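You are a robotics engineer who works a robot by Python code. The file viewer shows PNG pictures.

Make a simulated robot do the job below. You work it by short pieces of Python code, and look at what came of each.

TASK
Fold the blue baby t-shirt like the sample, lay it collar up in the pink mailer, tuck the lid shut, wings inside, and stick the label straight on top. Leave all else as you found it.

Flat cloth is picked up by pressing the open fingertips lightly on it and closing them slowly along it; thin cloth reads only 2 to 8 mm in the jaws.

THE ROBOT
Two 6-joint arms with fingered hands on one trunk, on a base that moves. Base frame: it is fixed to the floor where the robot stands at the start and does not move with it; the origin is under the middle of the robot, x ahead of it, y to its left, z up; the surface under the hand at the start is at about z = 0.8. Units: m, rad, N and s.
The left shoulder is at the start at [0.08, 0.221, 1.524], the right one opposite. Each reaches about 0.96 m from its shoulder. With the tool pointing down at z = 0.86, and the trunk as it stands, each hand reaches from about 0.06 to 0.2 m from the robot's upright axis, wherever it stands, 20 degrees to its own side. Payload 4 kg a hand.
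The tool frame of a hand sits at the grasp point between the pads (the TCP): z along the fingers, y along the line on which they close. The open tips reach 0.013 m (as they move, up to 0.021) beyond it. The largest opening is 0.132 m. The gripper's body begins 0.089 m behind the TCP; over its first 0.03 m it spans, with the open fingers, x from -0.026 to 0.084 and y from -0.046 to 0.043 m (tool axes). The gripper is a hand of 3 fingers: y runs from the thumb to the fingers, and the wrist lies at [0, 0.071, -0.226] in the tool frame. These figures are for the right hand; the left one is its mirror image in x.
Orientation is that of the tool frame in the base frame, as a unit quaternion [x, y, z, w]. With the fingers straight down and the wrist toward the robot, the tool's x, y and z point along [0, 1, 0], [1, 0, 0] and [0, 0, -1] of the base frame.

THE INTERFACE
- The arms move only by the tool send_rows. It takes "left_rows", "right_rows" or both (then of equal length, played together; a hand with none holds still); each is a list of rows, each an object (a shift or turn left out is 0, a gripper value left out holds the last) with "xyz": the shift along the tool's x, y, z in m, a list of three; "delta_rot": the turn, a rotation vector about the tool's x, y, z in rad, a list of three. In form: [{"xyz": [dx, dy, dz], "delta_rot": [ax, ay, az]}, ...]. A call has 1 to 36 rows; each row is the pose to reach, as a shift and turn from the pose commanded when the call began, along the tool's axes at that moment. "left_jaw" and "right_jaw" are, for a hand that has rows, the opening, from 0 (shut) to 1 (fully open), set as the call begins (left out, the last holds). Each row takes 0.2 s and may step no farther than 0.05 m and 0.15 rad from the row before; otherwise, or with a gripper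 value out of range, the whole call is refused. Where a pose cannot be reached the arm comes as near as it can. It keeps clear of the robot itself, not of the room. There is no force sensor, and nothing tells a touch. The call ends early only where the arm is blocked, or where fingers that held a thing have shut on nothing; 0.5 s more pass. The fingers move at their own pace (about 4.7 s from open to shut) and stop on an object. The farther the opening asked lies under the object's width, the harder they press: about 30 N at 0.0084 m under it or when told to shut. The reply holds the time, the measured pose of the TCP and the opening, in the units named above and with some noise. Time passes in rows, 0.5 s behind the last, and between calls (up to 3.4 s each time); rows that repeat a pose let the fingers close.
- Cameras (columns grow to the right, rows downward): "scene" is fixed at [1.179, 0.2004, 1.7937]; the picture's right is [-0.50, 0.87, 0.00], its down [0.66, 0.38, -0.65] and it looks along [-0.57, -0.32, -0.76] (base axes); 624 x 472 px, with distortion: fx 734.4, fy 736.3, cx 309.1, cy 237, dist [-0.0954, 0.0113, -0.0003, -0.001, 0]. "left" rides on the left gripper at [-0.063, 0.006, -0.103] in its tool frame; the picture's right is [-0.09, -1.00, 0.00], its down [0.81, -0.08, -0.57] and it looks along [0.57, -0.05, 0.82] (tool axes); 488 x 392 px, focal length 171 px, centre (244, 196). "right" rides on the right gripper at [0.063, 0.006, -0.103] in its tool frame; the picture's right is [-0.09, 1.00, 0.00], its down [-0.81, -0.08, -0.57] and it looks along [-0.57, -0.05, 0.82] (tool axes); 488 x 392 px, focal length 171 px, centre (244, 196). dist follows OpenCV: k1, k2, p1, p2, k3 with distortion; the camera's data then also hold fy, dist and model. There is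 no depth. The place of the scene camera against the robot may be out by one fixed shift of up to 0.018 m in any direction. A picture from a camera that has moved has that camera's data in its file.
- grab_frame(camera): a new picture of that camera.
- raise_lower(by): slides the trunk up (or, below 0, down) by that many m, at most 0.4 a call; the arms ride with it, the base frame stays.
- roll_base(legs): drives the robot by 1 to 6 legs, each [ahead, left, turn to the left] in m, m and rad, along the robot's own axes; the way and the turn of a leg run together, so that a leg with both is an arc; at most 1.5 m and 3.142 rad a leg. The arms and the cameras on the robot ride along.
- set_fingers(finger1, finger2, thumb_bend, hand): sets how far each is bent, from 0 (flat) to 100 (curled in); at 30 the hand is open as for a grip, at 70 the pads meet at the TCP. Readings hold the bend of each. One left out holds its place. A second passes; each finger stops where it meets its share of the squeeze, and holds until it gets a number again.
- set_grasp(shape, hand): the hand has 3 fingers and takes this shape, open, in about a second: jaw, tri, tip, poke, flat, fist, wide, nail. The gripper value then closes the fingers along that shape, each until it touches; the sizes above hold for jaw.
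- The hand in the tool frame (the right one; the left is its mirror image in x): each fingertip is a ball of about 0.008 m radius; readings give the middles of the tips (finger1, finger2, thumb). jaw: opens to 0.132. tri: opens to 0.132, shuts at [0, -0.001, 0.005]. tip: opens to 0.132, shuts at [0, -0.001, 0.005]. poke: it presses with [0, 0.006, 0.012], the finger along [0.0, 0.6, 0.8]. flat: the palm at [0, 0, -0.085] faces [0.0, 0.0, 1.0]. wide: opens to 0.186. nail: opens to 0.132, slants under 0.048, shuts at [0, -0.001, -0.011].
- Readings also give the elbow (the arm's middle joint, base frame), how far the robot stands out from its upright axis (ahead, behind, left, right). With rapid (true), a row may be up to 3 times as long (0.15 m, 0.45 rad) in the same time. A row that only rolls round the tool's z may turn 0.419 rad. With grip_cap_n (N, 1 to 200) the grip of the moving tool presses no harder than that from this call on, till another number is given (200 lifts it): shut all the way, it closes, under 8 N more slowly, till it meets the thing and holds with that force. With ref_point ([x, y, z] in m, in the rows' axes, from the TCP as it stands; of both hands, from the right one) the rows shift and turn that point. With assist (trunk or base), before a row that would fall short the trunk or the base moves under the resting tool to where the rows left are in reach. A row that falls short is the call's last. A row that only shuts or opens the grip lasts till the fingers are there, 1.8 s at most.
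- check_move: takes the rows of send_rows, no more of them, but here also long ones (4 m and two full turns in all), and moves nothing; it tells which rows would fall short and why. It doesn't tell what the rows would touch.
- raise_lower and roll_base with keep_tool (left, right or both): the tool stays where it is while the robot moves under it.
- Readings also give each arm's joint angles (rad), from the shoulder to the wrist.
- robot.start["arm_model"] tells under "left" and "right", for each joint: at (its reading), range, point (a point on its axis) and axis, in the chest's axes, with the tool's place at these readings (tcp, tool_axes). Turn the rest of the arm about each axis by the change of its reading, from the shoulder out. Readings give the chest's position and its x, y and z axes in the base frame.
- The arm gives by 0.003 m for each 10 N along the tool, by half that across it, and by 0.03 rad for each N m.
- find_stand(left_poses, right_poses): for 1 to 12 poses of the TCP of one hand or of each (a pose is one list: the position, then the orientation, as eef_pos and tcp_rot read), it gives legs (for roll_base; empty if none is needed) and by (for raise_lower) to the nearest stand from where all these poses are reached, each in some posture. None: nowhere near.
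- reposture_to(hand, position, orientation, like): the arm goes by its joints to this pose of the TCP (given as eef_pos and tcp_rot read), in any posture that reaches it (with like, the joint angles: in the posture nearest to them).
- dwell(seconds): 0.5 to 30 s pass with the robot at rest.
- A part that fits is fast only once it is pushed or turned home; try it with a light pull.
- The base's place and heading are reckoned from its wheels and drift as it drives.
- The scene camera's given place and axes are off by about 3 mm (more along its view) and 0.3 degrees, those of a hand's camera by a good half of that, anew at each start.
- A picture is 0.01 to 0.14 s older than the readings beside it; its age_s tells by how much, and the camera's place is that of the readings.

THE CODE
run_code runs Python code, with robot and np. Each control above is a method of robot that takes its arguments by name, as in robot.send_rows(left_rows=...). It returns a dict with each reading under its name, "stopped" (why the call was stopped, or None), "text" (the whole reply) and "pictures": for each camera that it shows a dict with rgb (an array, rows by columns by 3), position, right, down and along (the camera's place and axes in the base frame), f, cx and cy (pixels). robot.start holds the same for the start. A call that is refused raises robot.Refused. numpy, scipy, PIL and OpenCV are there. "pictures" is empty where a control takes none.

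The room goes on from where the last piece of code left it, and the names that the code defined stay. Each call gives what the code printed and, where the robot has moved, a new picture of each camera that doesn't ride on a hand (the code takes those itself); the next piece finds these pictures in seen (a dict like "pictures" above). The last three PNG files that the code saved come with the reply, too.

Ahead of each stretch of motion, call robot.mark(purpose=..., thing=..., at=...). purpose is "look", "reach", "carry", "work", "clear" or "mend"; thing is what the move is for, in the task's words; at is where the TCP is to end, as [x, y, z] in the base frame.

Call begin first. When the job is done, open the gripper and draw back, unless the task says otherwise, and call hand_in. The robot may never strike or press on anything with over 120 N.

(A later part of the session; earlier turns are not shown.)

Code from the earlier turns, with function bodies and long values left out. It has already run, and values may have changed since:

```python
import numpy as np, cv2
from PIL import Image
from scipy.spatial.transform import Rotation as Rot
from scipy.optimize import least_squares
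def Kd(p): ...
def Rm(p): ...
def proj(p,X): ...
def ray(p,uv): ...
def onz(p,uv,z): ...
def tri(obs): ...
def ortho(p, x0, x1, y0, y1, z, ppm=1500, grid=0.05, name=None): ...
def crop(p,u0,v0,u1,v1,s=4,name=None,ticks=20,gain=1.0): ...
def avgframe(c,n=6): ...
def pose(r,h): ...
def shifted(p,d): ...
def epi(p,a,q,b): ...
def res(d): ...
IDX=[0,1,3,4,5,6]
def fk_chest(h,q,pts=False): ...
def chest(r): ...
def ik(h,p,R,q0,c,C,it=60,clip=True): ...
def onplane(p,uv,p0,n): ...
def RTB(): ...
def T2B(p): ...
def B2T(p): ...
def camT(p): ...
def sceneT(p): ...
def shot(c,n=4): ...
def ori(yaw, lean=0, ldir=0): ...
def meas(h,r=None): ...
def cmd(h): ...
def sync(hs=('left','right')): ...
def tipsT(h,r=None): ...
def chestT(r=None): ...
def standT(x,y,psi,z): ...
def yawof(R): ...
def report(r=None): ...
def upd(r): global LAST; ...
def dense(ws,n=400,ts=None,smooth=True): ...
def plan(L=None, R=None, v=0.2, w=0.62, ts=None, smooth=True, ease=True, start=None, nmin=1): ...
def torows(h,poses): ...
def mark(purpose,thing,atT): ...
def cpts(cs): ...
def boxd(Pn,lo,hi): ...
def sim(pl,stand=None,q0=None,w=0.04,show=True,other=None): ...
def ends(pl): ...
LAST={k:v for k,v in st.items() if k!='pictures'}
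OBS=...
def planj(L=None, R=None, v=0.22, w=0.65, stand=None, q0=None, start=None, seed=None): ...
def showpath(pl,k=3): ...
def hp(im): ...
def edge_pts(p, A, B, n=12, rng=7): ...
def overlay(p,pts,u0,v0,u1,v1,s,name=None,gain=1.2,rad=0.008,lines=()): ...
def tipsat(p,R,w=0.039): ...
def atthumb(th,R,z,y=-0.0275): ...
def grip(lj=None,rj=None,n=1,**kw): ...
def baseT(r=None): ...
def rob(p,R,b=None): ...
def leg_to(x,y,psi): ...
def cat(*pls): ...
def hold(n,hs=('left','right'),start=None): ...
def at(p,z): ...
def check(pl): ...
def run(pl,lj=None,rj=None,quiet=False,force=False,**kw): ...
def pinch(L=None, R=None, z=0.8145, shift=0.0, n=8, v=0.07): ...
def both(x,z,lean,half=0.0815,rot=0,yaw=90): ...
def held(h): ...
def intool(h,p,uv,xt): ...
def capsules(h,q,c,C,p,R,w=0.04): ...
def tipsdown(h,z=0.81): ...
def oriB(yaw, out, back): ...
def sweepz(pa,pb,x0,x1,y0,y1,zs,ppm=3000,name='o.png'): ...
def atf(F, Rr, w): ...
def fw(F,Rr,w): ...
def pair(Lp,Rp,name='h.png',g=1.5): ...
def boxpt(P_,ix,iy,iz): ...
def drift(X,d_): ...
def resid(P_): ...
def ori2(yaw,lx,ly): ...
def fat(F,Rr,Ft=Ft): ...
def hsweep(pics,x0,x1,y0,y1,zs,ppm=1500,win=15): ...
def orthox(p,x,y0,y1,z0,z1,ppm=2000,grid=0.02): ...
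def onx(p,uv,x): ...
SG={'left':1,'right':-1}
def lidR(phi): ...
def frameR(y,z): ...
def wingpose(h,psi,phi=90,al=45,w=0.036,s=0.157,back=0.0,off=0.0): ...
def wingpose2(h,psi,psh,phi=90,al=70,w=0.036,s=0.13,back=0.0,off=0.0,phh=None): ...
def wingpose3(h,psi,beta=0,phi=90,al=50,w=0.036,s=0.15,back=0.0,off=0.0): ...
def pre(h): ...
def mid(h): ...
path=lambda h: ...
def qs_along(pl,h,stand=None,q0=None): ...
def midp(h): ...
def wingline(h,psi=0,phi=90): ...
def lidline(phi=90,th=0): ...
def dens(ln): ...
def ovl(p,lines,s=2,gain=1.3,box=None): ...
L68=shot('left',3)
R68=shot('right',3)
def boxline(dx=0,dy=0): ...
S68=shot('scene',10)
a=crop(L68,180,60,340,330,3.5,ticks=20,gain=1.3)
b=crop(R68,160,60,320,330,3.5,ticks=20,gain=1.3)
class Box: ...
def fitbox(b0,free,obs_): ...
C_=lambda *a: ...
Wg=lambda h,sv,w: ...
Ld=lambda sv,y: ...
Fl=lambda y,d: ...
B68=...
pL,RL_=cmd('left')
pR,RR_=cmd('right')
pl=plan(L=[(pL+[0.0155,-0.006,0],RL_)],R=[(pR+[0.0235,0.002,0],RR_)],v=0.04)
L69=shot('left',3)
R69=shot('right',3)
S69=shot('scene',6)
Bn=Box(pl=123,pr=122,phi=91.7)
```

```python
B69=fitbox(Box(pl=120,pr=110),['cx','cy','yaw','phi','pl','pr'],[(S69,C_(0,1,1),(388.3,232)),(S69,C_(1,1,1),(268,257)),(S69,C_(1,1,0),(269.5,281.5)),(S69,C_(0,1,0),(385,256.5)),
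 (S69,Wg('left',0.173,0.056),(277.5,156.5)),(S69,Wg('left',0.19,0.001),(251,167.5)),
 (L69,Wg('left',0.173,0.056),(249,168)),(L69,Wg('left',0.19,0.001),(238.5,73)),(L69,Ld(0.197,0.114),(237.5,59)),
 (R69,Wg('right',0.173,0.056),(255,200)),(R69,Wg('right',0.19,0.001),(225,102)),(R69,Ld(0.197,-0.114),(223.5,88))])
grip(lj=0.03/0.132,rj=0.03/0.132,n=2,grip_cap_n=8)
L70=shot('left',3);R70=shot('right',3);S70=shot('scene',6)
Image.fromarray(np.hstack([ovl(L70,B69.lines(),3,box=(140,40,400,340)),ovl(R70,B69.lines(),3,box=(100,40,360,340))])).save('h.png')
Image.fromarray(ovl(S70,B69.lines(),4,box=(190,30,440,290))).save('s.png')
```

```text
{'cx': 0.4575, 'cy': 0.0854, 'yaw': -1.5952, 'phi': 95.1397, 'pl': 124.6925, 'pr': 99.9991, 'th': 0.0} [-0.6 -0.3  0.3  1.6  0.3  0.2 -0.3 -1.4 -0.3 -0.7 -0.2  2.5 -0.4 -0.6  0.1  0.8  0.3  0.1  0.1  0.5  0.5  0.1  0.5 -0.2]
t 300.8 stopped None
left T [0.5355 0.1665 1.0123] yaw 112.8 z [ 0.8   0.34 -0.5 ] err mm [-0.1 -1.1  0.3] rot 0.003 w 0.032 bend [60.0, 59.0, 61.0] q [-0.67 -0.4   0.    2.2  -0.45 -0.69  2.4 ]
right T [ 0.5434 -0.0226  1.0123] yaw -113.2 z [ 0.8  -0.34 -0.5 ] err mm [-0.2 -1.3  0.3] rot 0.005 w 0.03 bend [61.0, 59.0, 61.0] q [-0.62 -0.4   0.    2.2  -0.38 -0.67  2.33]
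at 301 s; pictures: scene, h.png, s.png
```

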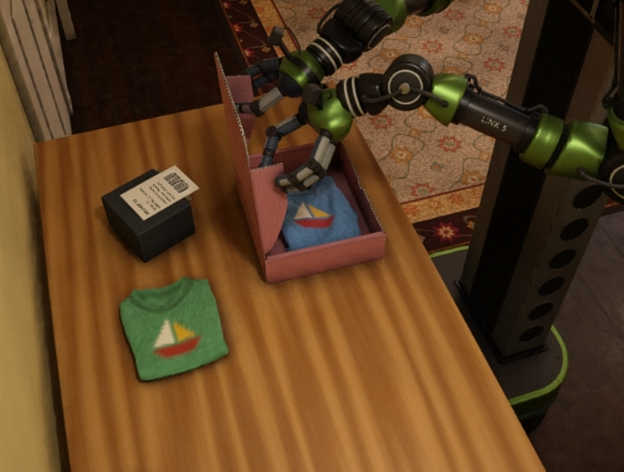

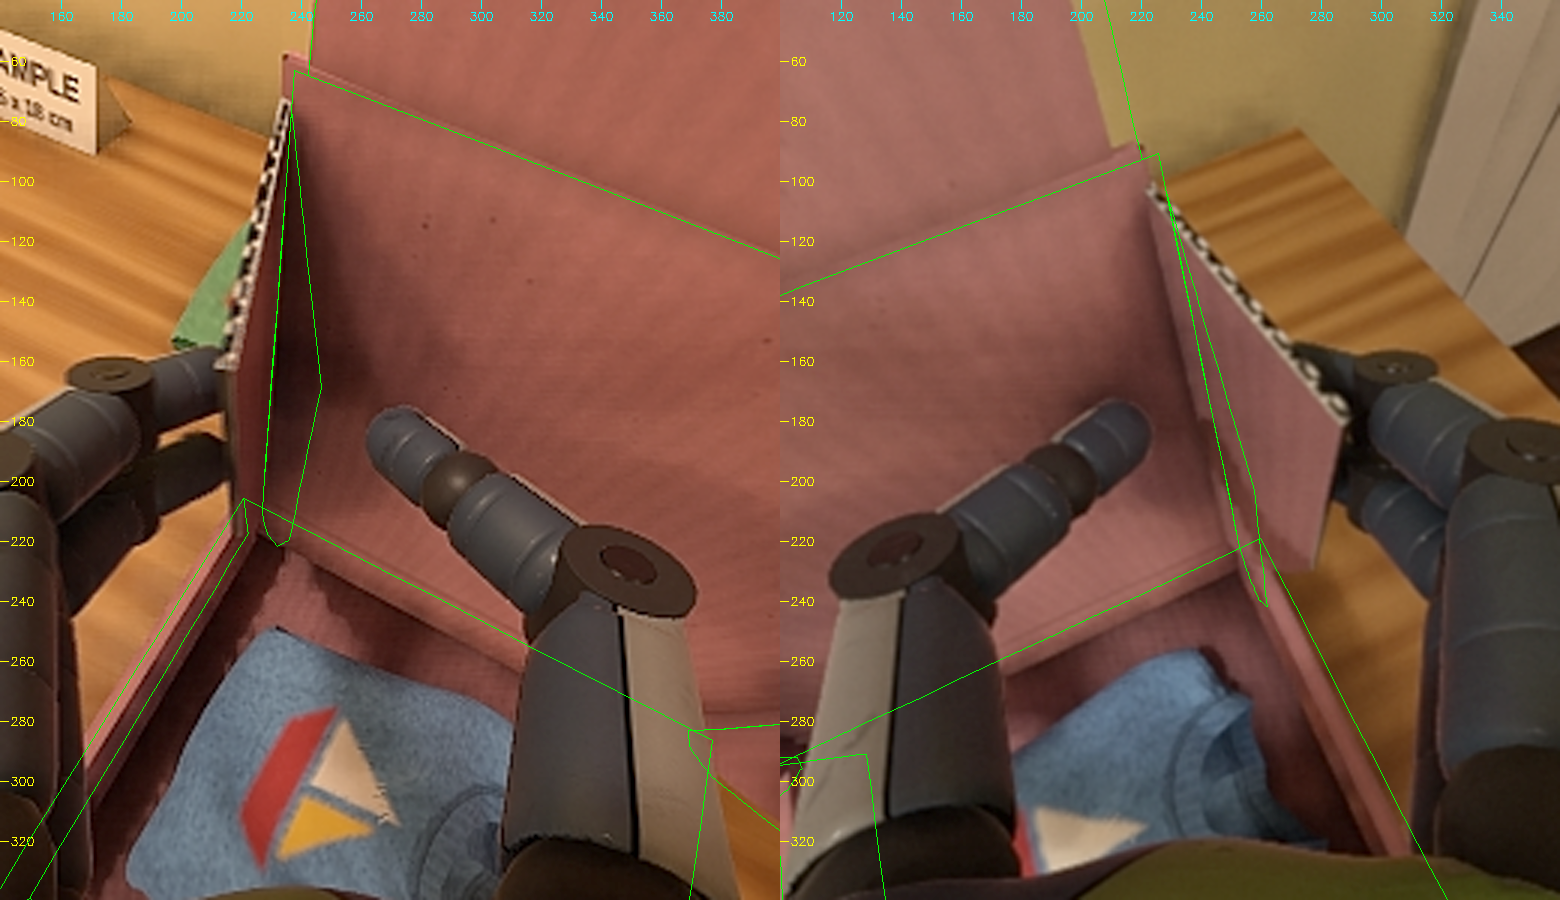

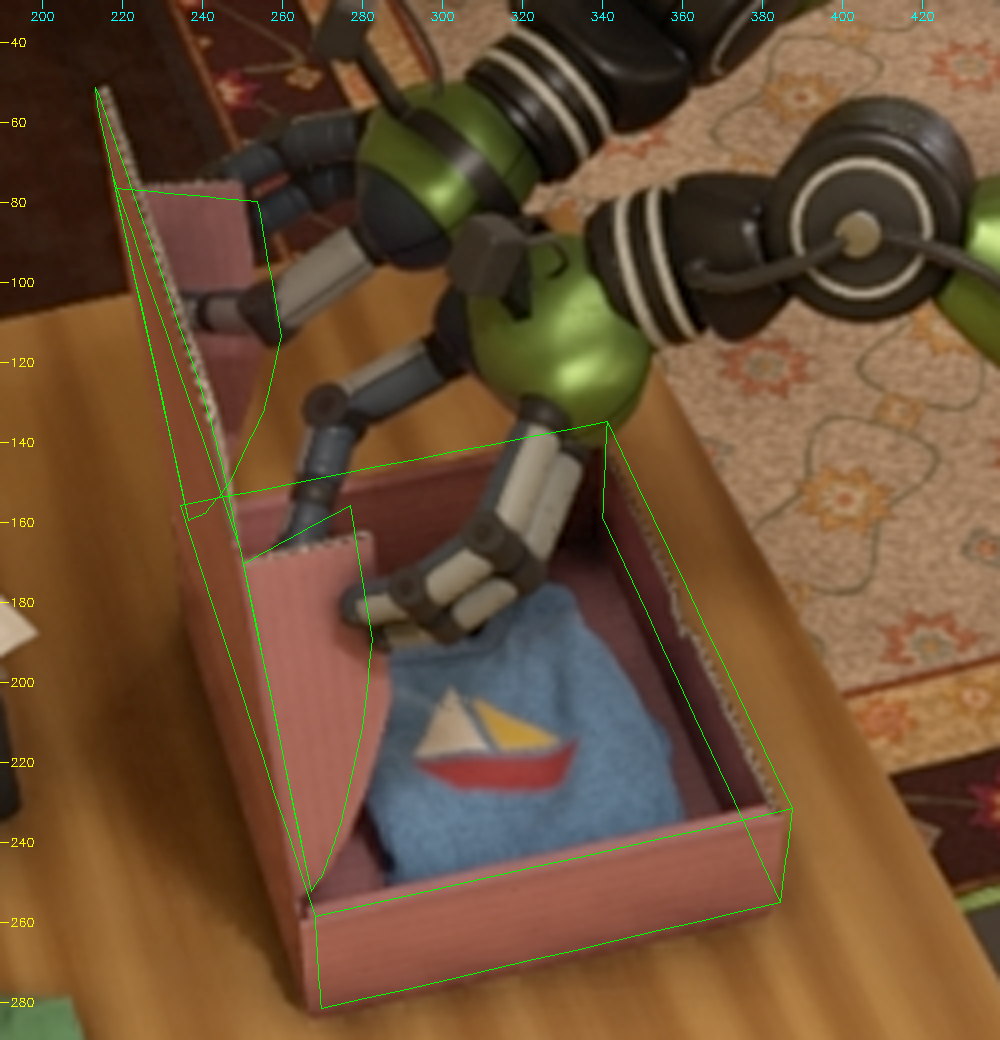

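```python
B70=fitbox(B69,['cx','cy','yaw','phi','pl','pr'],[(S70,C_(0,1,1),(385,234)),(S70,C_(1,1,1),(264.5,258.5)),(S70,C_(1,1,0),(266,283)),(S70,C_(0,1,0),(382,258.5)),
 (S70,Wg('left',0.173,0.056),(282,162.7)),(S70,Wg('left',0.19,0.001),(249.5,168.5)),(S70,Wg('right',0.173,0.056),(249.5,75)),
 (L70,Wg('left',0.173,0.056),(215,162)),(L70,Wg('left',0.19,0.001),(234.5,73)),(L70,Ld(0.197,0.114),(234.5,58)),
 (R70,Wg('right',0.173,0.056),(288.5,180)),(R70,Wg('right',0.19,0.001),(223,101)),(R70,Ld(0.197,-0.114),(221,88))])
def inwing(b,h,X):
    o=b.wing(h,0,0);es=b.wing(h,1,0)-o;ew=b.wing(h,0,1)-o;en=b.wing(h,0,0,off=1)-o
    return (np.atleast_2d(X)-o)@np.c_[es,ew,en]
for h in SG: print(h,'s,w,off',inwing(B70,h,tipsT(h)).round(4).tolist())
```

```text
{'cx': 0.4641, 'cy': 0.0872, 'yaw': -1.5479, 'phi': 94.0708, 'pl': 108.1211, 'pr': 78.1339, 'th': 0.0} [-0.6 -0.6  0.3  2.   0.4  0.5 -0.4 -1.8  0.7  0.  -0.2  2.8 -0.4 -1.1  0.4 -0.4  0.6  0.1  0.4  0.1  0.1  1.   0.3  0.5  0.3 -0.1]
left s,w,off [[0.1526, 0.0419, 0.0078], [0.1318, 0.0529, 0.008], [0.1443, 0.0438, -0.0402]]
right s,w,off [[0.1544, 0.0313, 0.0131], [0.1328, 0.0417, 0.0104], [0.1451, 0.012, -0.0271]]
at 301 s; pictures: none, as the robot has not moved
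```

```python
grip(lj=0.062/0.132,rj=0.062/0.132,n=2)
L71=shot('left',3);R71=shot('right',3);S71=shot('scene',6)
Image.fromarray(np.hstack([ovl(L71,B70.lines(),3,box=(120,40,380,340)),ovl(R71,B70.lines(),3,box=(120,40,380,340))])).save('h.png')
Image.fromarray(ovl(S71,B70.lines(),4,box=(190,30,440,290))).save('s.png')
```

```text
t 302.7 stopped None
left T [0.5355 0.1664 1.0122] yaw 112.8 z [ 0.8   0.34 -0.5 ] err mm [-0.1 -1.3  0.2] rot 0.003 w 0.0626 bend [51.0, 51.0, 51.0] q [-0.67 -0.4   0.    2.2  -0.45 -0.69  2.4 ]
right T [ 0.5434 -0.0224  1.0123] yaw -113.2 z [ 0.8  -0.34 -0.5 ] err mm [-0.2 -1.2  0.3] rot 0.005 w 0.0586 bend [52.0, 51.0, 52.0] q [-0.62 -0.4   0.    2.2  -0.38 -0.67  2.33]
at 303 s; pictures: scene, h.png, s.png
```

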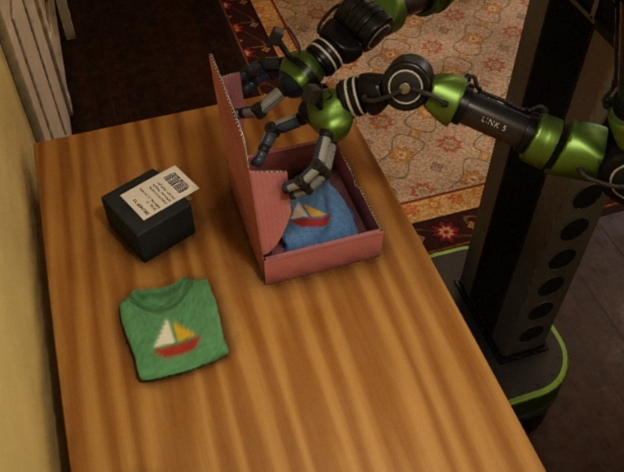

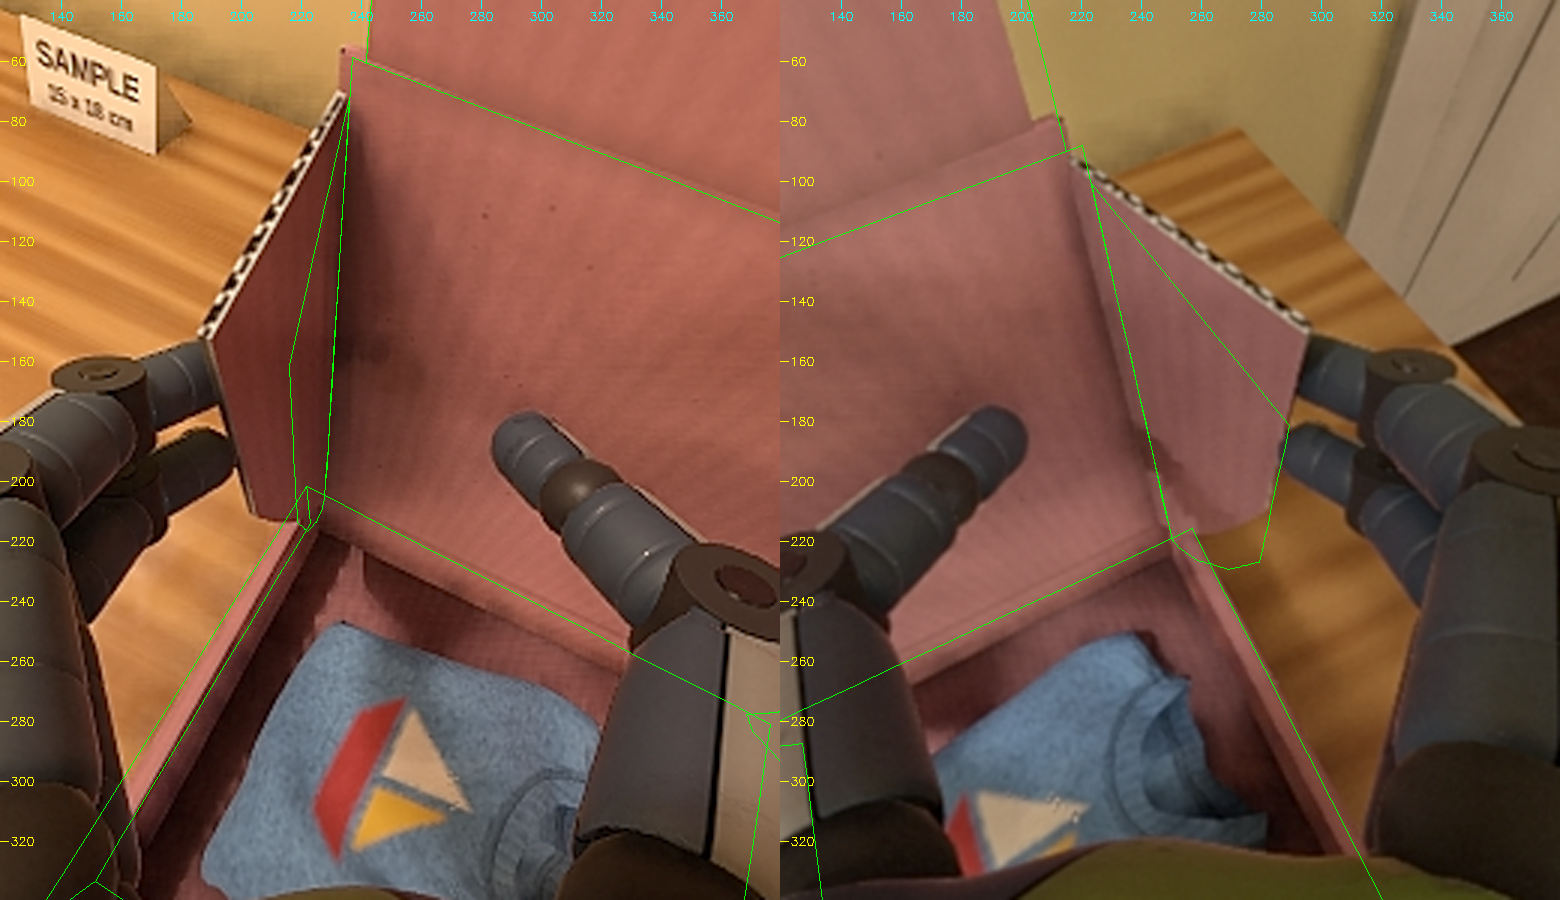

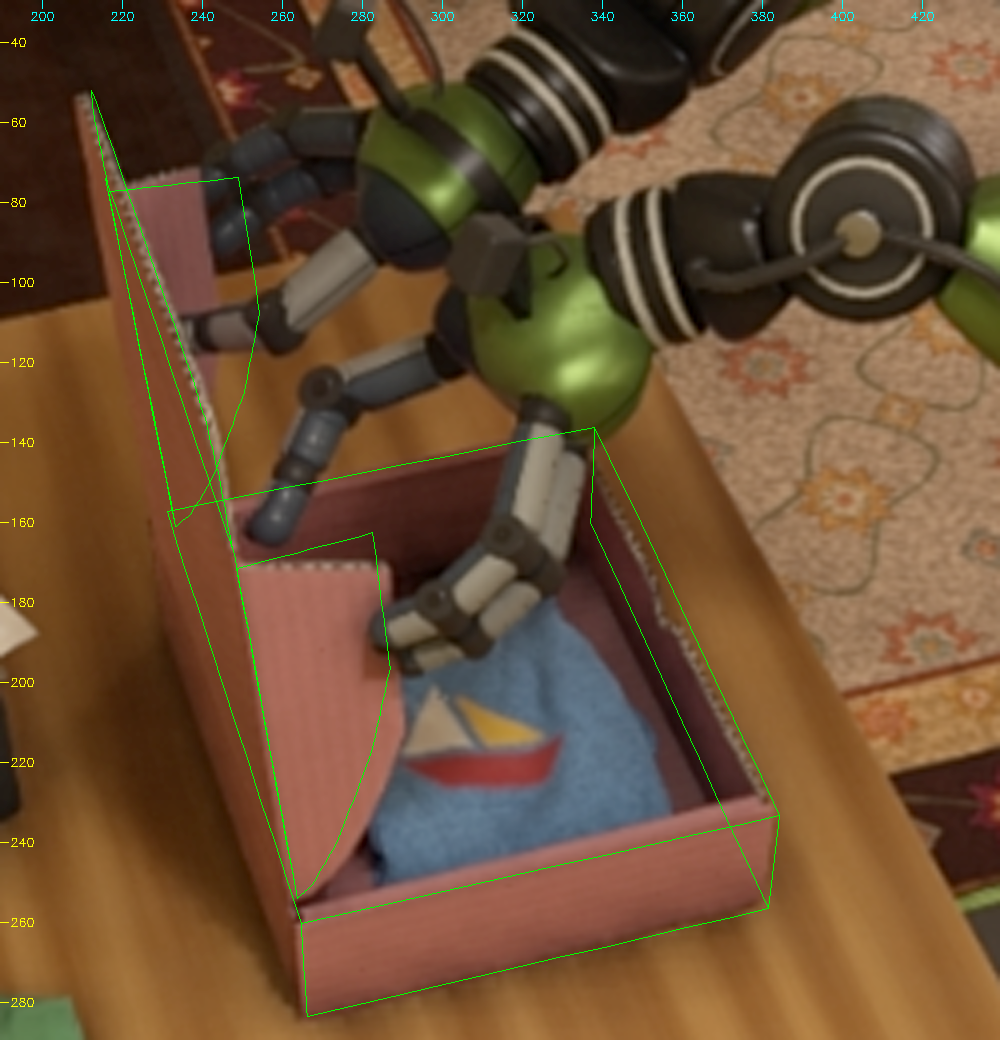

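```python
B71=fitbox(B70,['cx','cy','yaw','phi','pl','pr'],[(S71,C_(0,1,1),(383,231.5)),(S71,C_(1,1,1),(263,258.5)),(S71,C_(1,1,0),(265,283)),(S71,C_(0,1,0),(380,256)),(S71,C_(1,0,1),(227,158.5)),
 (S71,Wg('left',0.173,0.056),(286,171)),(S71,Wg('left',0.19,0.001),(249,170)),(S71,Wg('right',0.173,0.056),(239,71.5)),
 (L71,Wg('left',0.173,0.056),(187.5,151)),(L71,Wg('left',0.19,0.001),(233,71)),(L71,Ld(0.197,0.114),(234,56)),
 (R71,Wg('right',0.173,0.056),(296,150)),(R71,Wg('right',0.19,0.001),(217,92)),(R71,Ld(0.197,-0.114),(213,79))])
for h in SG: print(h,'s,w,off',inwing(B71,h,tipsT(h)).round(4).tolist())
a=crop(L71,160,120,240,220,9,ticks=10,gain=1.4);b=crop(R71,255,120,335,220,9,ticks=10,gain=1.4)
Image.fromarray(np.hstack([a,b])).save('h.png')
crop(S71,225,55,305,115,10,'s.png',ticks=10,gain=1.4)
```

```text
{'cx': 0.4695, 'cy': 0.0846, 'yaw': 0.3083, 'phi': 93.975, 'pl': 89.7711, 'pr': 63.8772, 'th': 0.0} [-0.7 -0.5  1.   2.5  0.6  1.1 -0.5 -1.6 -0.8  0.3  0.5 -0.7 -0.5  2.2 -0.  -0.7  0.1 -0.7  0.9  0.   0.4  0.1  0.7  0.9 -0.   0.5  0.5  0. ]
left s,w,off [[0.1525, 0.051, 0.0079], [0.13, 0.0605, 0.0056], [0.1443, 0.0262, -0.0672]]
right s,w,off [[0.1532, 0.0541, 0.0093], [0.1318, 0.0617, 0.0025], [0.1453, 0.0007, -0.0426]]
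at 303 s; pictures: h.png, s.png
```

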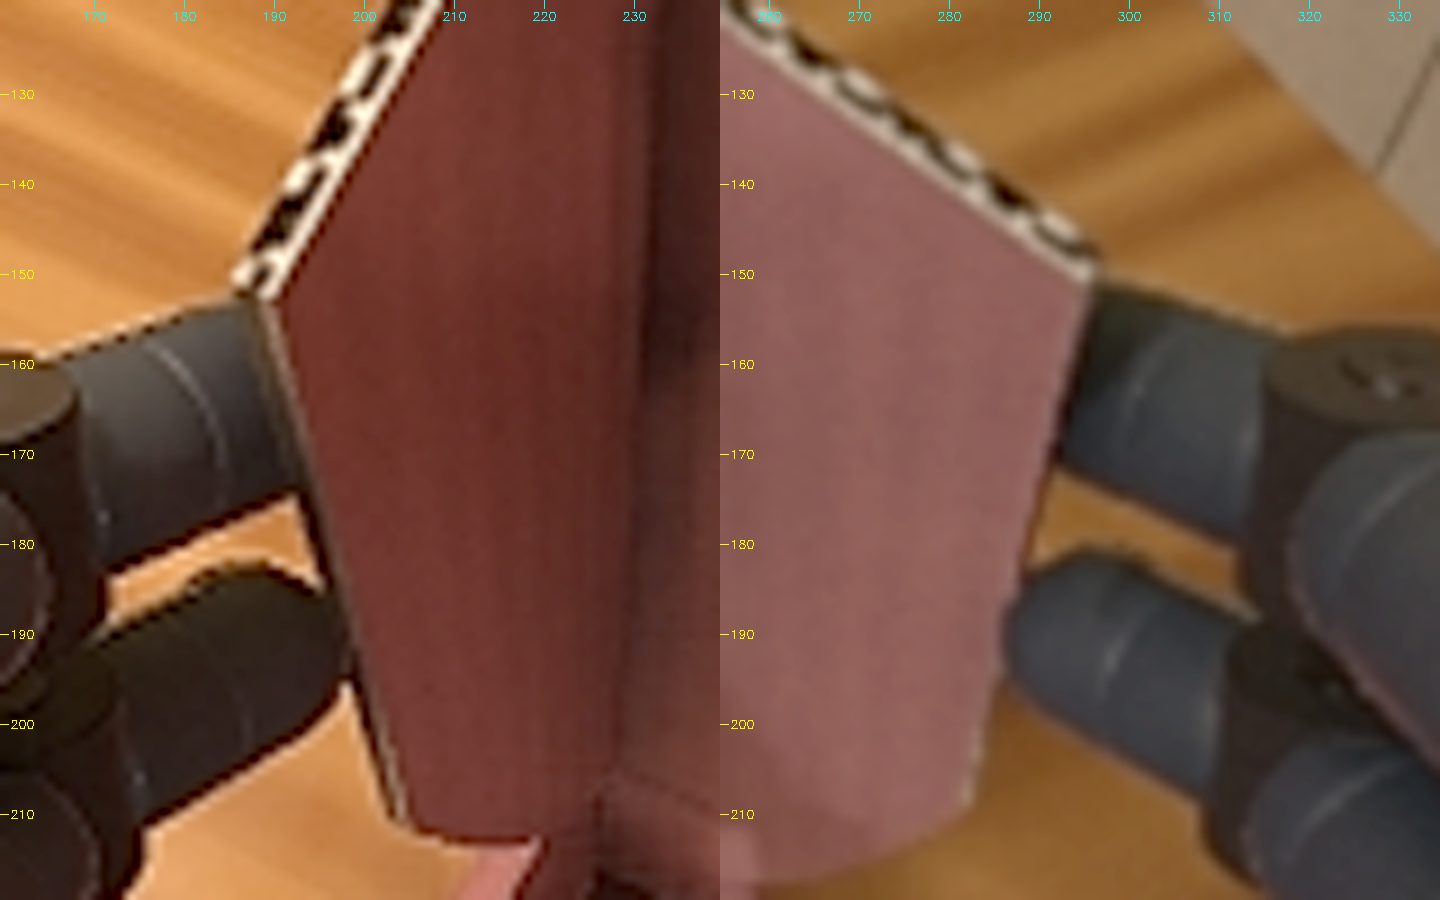

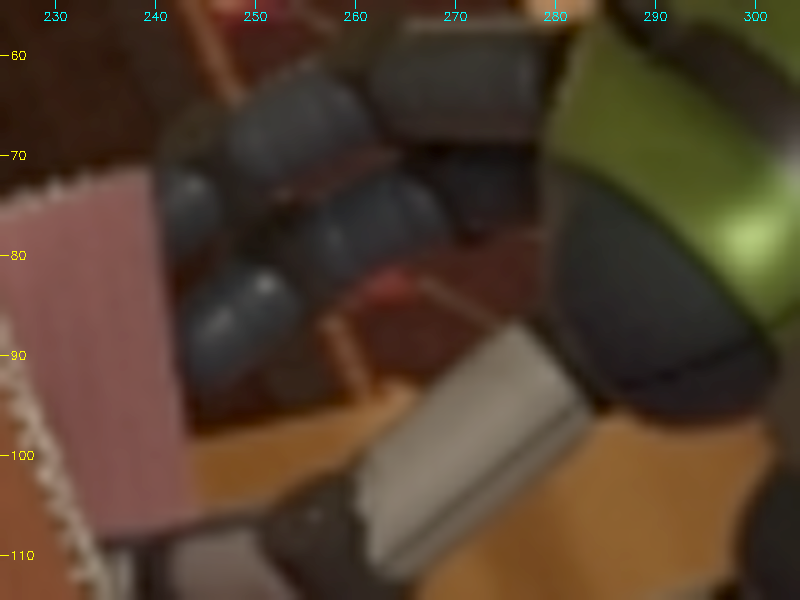

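```python
pL,RL_=cmd('left');pR,RR_=cmd('right')
pl=plan(L=[(pL+[-0.012,0.016,0.003],RL_),(pL+[-0.022,0.024,0.008],RL_)],R=[(pR+[-0.012,-0.012,0.003],RR_),(pR+[-0.022,-0.020,0.008],RR_)],v=0.05)
mark('clear','wings of the pink mailer',pl['right'][-1][0])
run(pl)
L72=shot('left',3);R72=shot('right',3);S72=shot('scene',6)
Image.fromarray(np.hstack([ovl(L72,B71.lines(),3,box=(120,40,380,340)),ovl(R72,B71.lines(),3,box=(120,40,380,340))])).save('h.png')
Image.fromarray(ovl(S72,B71.lines(),4,box=(190,30,440,290))).save('s.png')
```

```text
t 304.8 stopped None
left T [0.514  0.1905 1.0201] yaw 112.8 z [ 0.8   0.34 -0.5 ] err mm [ 0.4 -1.1  0.1] rot 0.003 w 0.0619 bend [51.0, 51.0, 51.0] q [-0.64 -0.49  0.    2.28 -0.42 -0.67  2.37]
right T [ 0.5211 -0.0423  1.0204] yaw -113.2 z [ 0.8  -0.34 -0.5 ] err mm [-0.5 -1.1  0.4] rot 0.006 w 0.0615 bend [51.0, 51.0, 51.0] q [-0.6  -0.48  0.    2.28 -0.35 -0.65  2.31]
at 305 s; pictures: scene, h.png, s.png
```

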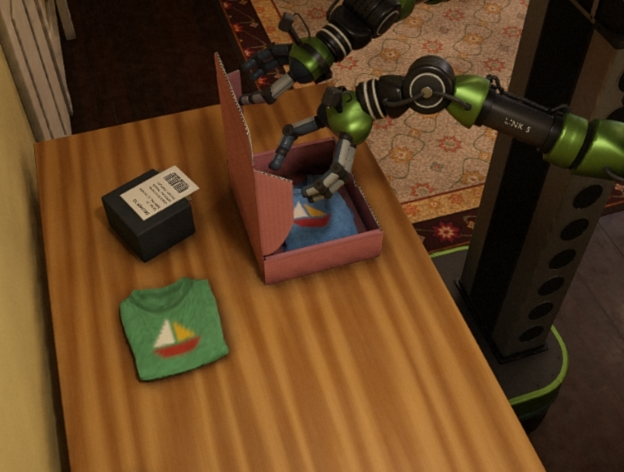

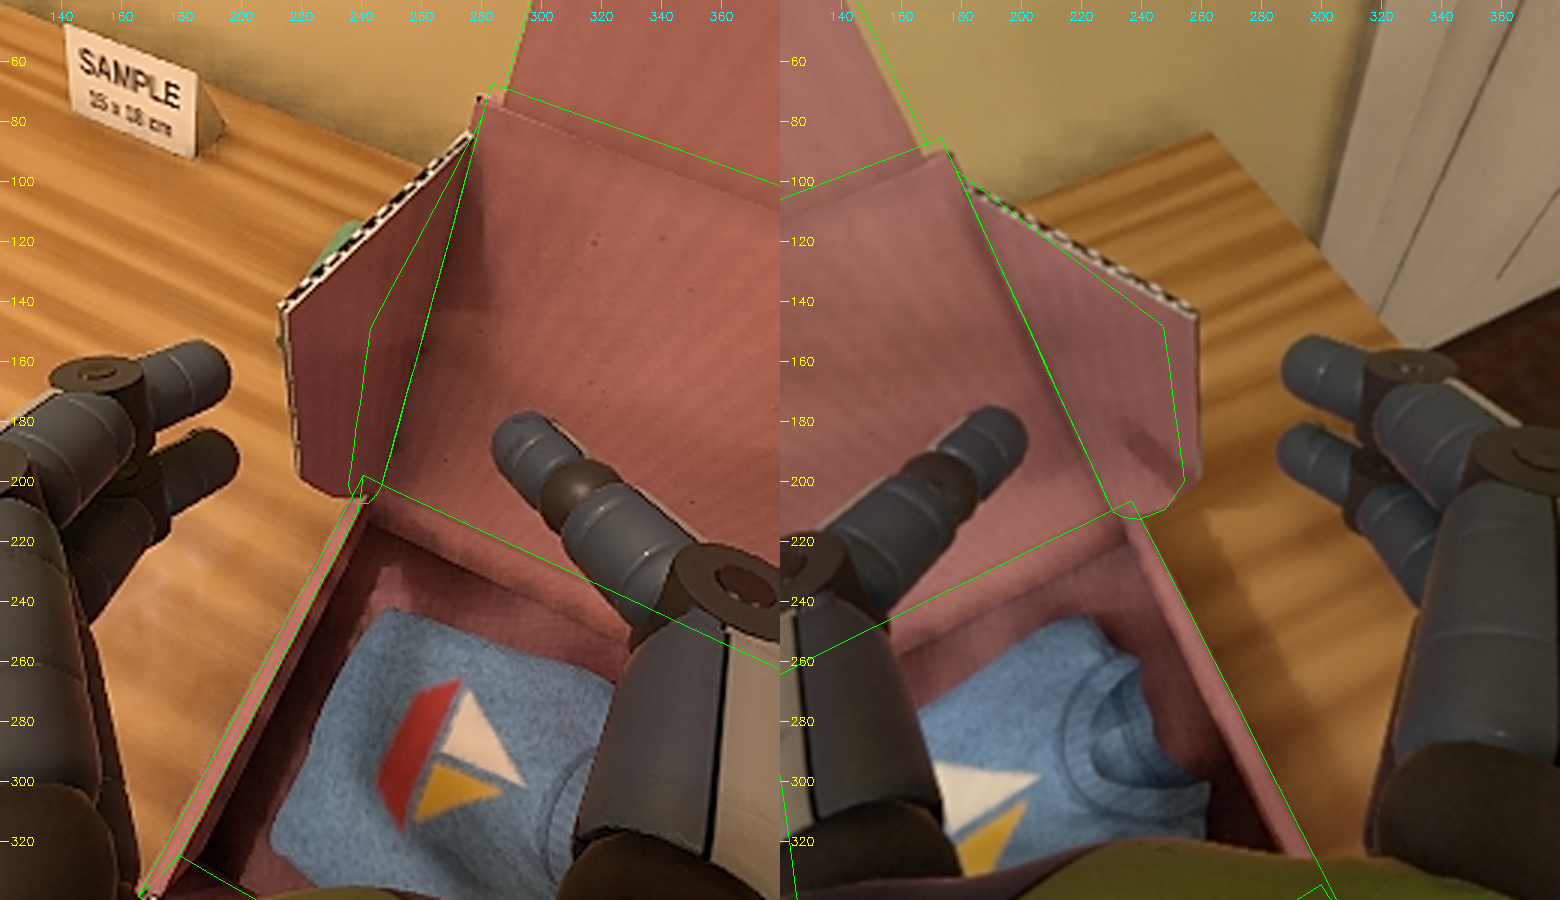

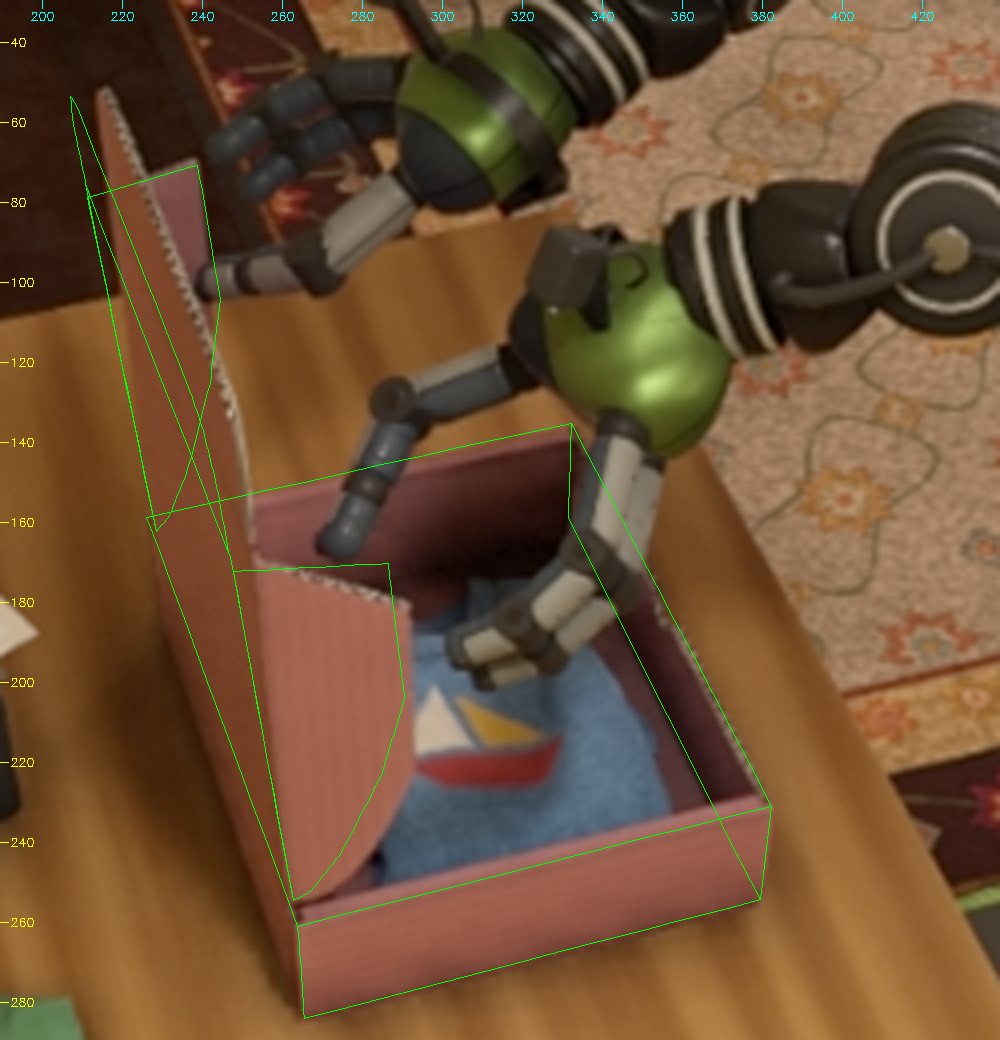

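```python
B72=fitbox(B71,['cx','cy','yaw','phi','pl','pr'],[(S72,C_(0,1,1),(383,231.5)),(S72,C_(1,1,1),(263.5,258.5)),(S72,C_(1,1,0),(265,283)),(S72,C_(0,1,0),(380,256)),(S72,C_(1,0,1),(227.3,158.5)),(S72,C_(0,0,1),(332.5,136)),
 (S72,Wg('left',0.173,0.056),(291.5,180.5)),(S72,Wg('left',0.19,0.001),(254,170)),(S72,Wg('right',0.173,0.056),(238.3,69.3)),
 (L72,Wg('left',0.173,0.056),(214,142)),(L72,Wg('left',0.19,0.001),(276.5,84)),(L72,Ld(0.197,0.114),(279.5,72)),
 (R72,Wg('right',0.173,0.056),(258,143.5)),(R72,Wg('right',0.19,0.001),(180.5,101)),(R72,Ld(0.197,-0.114),(177,90))])
Image.fromarray(np.hstack([ovl(L72,B72.lines()),ovl(R72,B72.lines())])).save('h.png')
```

```text
{'cx': 0.4692, 'cy': 0.0847, 'yaw': 0.237, 'phi': 92.1984, 'pl': 69.2486, 'pr': 53.7536, 'th': 0.0} [-0.5 -0.4  0.6  2.5  0.7  1.  -0.3 -1.5 -0.8  0.2  0.2 -0.7  0.4 -0.5 -1.3  1.3 -0.1 -0.8 -0.1 -0.5 -0.  -0.2 -0.3 -0.4  1.   0.9  0.8  0.4  0.3  0.1]
at 305 s; pictures: h.png
```

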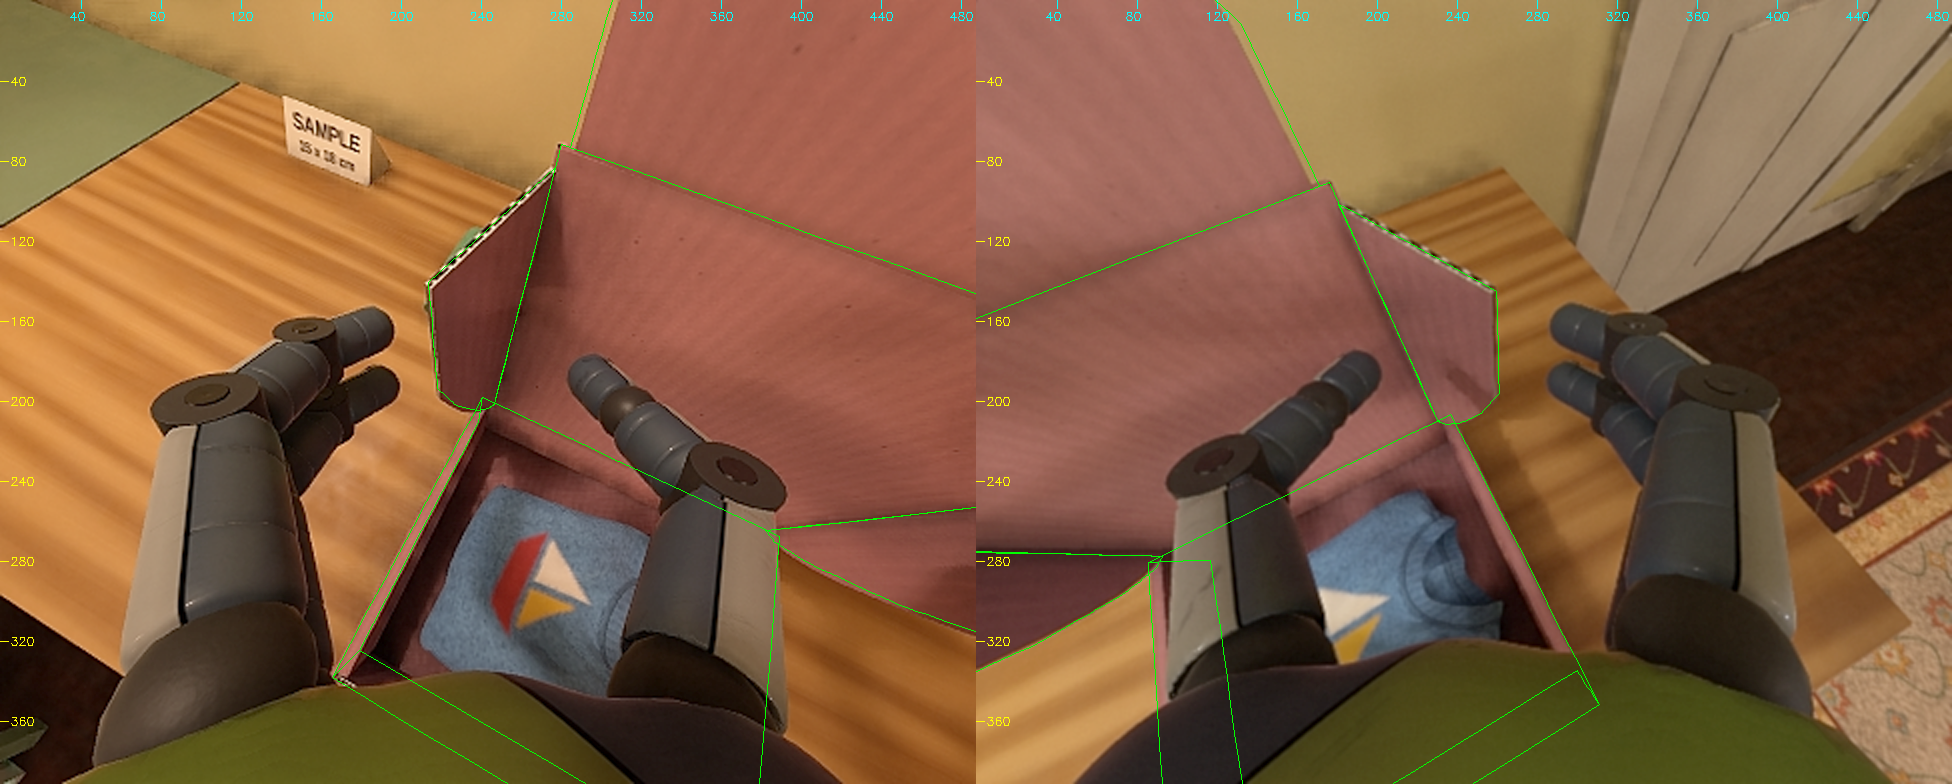

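```python
def flappose(b,th,Lh,y=-0.02,d=0.036,dz=0.0,back=0.0):
    P_=b.flap(y,d,th=th)+[0,0,dz];Rr=b.R()*ori(0,Lh,0)
    return P_-Rr.apply([0,0,0.005+back]),Rr
stand=chestT();h='right'
for y in (-0.05,-0.02):
    q=np.array(LAST[h+'_joint angles'],float)
    ws=[cmd(h),(np.array([0.48,0.0,1.10]),ori(-50,55,-10)),flappose(B72,0,60,y=y,dz=0.04)]
    for pp,rr in zip(*dense(ws,n=40)): q,e=ik(h,pp,rr,q,*stand)
    q1=q.copy()
    for Lh in (60,50,45,40,35):
        q,e=ik(h,*flappose(B72,0,Lh,y=y,dz=0.04),q,*stand);q2,e2=ik(h,*flappose(B72,0,Lh,y=y),q,*stand);print(y,Lh,round(e,3),q[IDX].round(2),round(e2,3),q2[IDX].round(2))
    q=q1
    for th in range(40,141,10):
        q,e=ik(h,*flappose(B72,th,min(max(th,50),128),y=y),q,*stand);print('  ',th,round(e,3),q[IDX].round(2))
```

```text
-0.05 60 0.051 [-0.58  0.1   2.34 -0.22 -2.01  0.43] 0.0 [-0.58  0.02  2.28 -0.2  -2.01  0.46]
-0.05 50 0.149 [-0.53  0.22  2.33 -0.13 -2.01  0.43] 0.089 [-0.53  0.14  2.25 -0.11 -2.01  0.45]
-0.05 45 0.201 [-0.51  0.28  2.33 -0.07 -2.01  0.44] 0.135 [-0.51  0.2   2.24 -0.06 -2.01  0.46]
-0.05 40 0.256 [-0.48  0.34  2.33  0.   -2.01  0.48] 0.181 [-0.48  0.25  2.23  0.   -2.01  0.48]
-0.05 35 0.312 [-0.44  0.41  2.34  0.13 -2.01  0.55] 0.229 [-0.45  0.31  2.22  0.08 -2.01  0.51]
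   40 0.085 [-0.57  0.08  2.3  -0.11 -2.01  0.48]
   50 0.08 [-0.57  0.06  2.31 -0.11 -2.01  0.49]
   60 0.0 [-0.64 -0.07  2.33 -0.22 -1.97  0.52]
   70 0.0 [-0.7  -0.19  2.33 -0.33 -1.71  0.58]
   80 0.0 [-0.77 -0.29  2.28 -0.46 -1.45  0.69]
   90 0.0 [-0.81 -0.36  2.19 -0.63 -1.22  0.84]
   100 0.0 [-0.84 -0.38  2.07 -0.84 -1.02  1.03]
   110 0.0 [-0.84 -0.38  1.93 -1.12 -0.88  1.29]
   120 0.0 [-0.82 -0.34  1.76 -1.47 -0.8   1.61]
   130 0.0 [-0.78 -0.28  1.6  -1.77 -0.79  1.89]
   140 0.0 [-0.77 -0.27  1.58 -1.79 -0.78  1.91]
-0.02 60 0.05 [-0.65  0.14  2.29 -0.24 -2.01  0.48] 0.001 [-0.65  0.07  2.23 -0.23 -2.01  0.52]
-0.02 50 0.143 [-0.6   0.26  2.28 -0.14 -2.01  0.49] 0.085 [-0.6   0.17  2.2  -0.12 -2.01  0.51]
-0.02 45 0.191 [-0.58  0.31  2.27 -0.08 -2.01  0.51] 0.128 [-0.57  0.23  2.19 -0.06 -2.01  0.52]
-0.02 40 0.241 [-0.55  0.37  2.27  0.   -2.01  0.54] 0.172 [-0.55  0.28  2.17  0.   -2.01  0.54]
-0.02 35 0.291 [-0.5   0.43  2.27  0.12 -2.01  0.61] 0.215 [-0.52  0.34  2.16  0.08 -2.01  0.58]
   40 0.083 [-0.64  0.12  2.25 -0.13 -2.01  0.55]
   50 0.078 [-0.65  0.1   2.26 -0.13 -2.01  0.56]
   60 0.0 [-0.71 -0.02  2.28 -0.24 -1.98  0.58]
   70 0.0 [-0.78 -0.14  2.28 -0.36 -1.74  0.64]
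   80 0.0 [-0.84 -0.23  2.23 -0.5  -1.5   0.75]
   90 0.0 [-0.89 -0.29  2.14 -0.66 -1.28  0.89]
   100 0.0 [-0.92 -0.32  2.03 -0.87 -1.09  1.08]
   110 0.0 [-0.92 -0.32  1.88 -1.14 -0.95  1.31]
   120 0.0 [-0.89 -0.28  1.71 -1.45 -0.88  1.6 ]
   130 0.0 [-0.86 -0.23  1.56 -1.73 -0.86  1.86]
   140 0.0 [-0.84 -0.22  1.53 -1.75 -0.85  1.88]
at 305 s; pictures: none, as the robot has not moved
```

```python
import inspect
report()
```

```text
t 304.8 stopped None
left T [0.514  0.1905 1.0201] yaw 112.8 z [ 0.8   0.34 -0.5 ] err mm [ 0.4 -1.1  0.1] rot 0.003 w 0.0619 bend [51.0, 51.0, 51.0] q [-0.64 -0.49  0.    2.28 -0.42 -0.67  2.37]
right T [ 0.5211 -0.0423  1.0204] yaw -113.2 z [ 0.8  -0.34 -0.5 ] err mm [-0.5 -1.1  0.4] rot 0.006 w 0.0615 bend [51.0, 51.0, 51.0] q [-0.6  -0.48  0.    2.28 -0.35 -0.65  2.31]
at 305 s; pictures: none, as the robot has not moved
```

```python
ps=shot('scene');pL=shot('left');pR=shot('right')
from PIL import Image
print(B72.__dict__)
Image.fromarray(np.ascontiguousarray(crop(ps,0,0,624,472,2,None,ticks=40,gain=1.2))).save('a.png')
Image.fromarray(ovl(ps,B72.lines(),3,1.2,(100,60,460,340))).save('b.png')
a=ovl(pL,B72.lines(),2);b=ovl(pR,B72.lines(),2)
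Image.fromarray(np.concatenate([a,b],1)).save('c.png')
print(OBS if len(str(OBS))<3000 else type(OBS))
```

```text
{'cx': np.float64(0.469215133183731), 'cy': np.float64(0.08465433458995765), 'yaw': np.float64(0.2369532334675698), 'phi': np.float64(92.19837918958338), 'pl': np.float64(69.24855939902017), 'pr': np.float64(53.7535952845369), 'th': 0}
{'lid': ([0.553, -0.038, 0.8], [0.557, 0.187, 1.12]), 'wings': ([0.553, -0.094, 0.87], [0.557, 0.243, 1.052]), 'box': ([0.35, -0.048, 0.8], [0.556, 0.2, 0.864]), 'block': ([0.64, -0.03, 0.8], [0.82, 0.11, 0.876]), 'sign': ([0.815, 0.49, 0.8], [0.87, 0.63, 0.85]), 'table': ([0.287, -0.27, 0.76], [0.92, 1.5, 0.8])}
at 305 s; pictures: a.png, b.png, c.png
```

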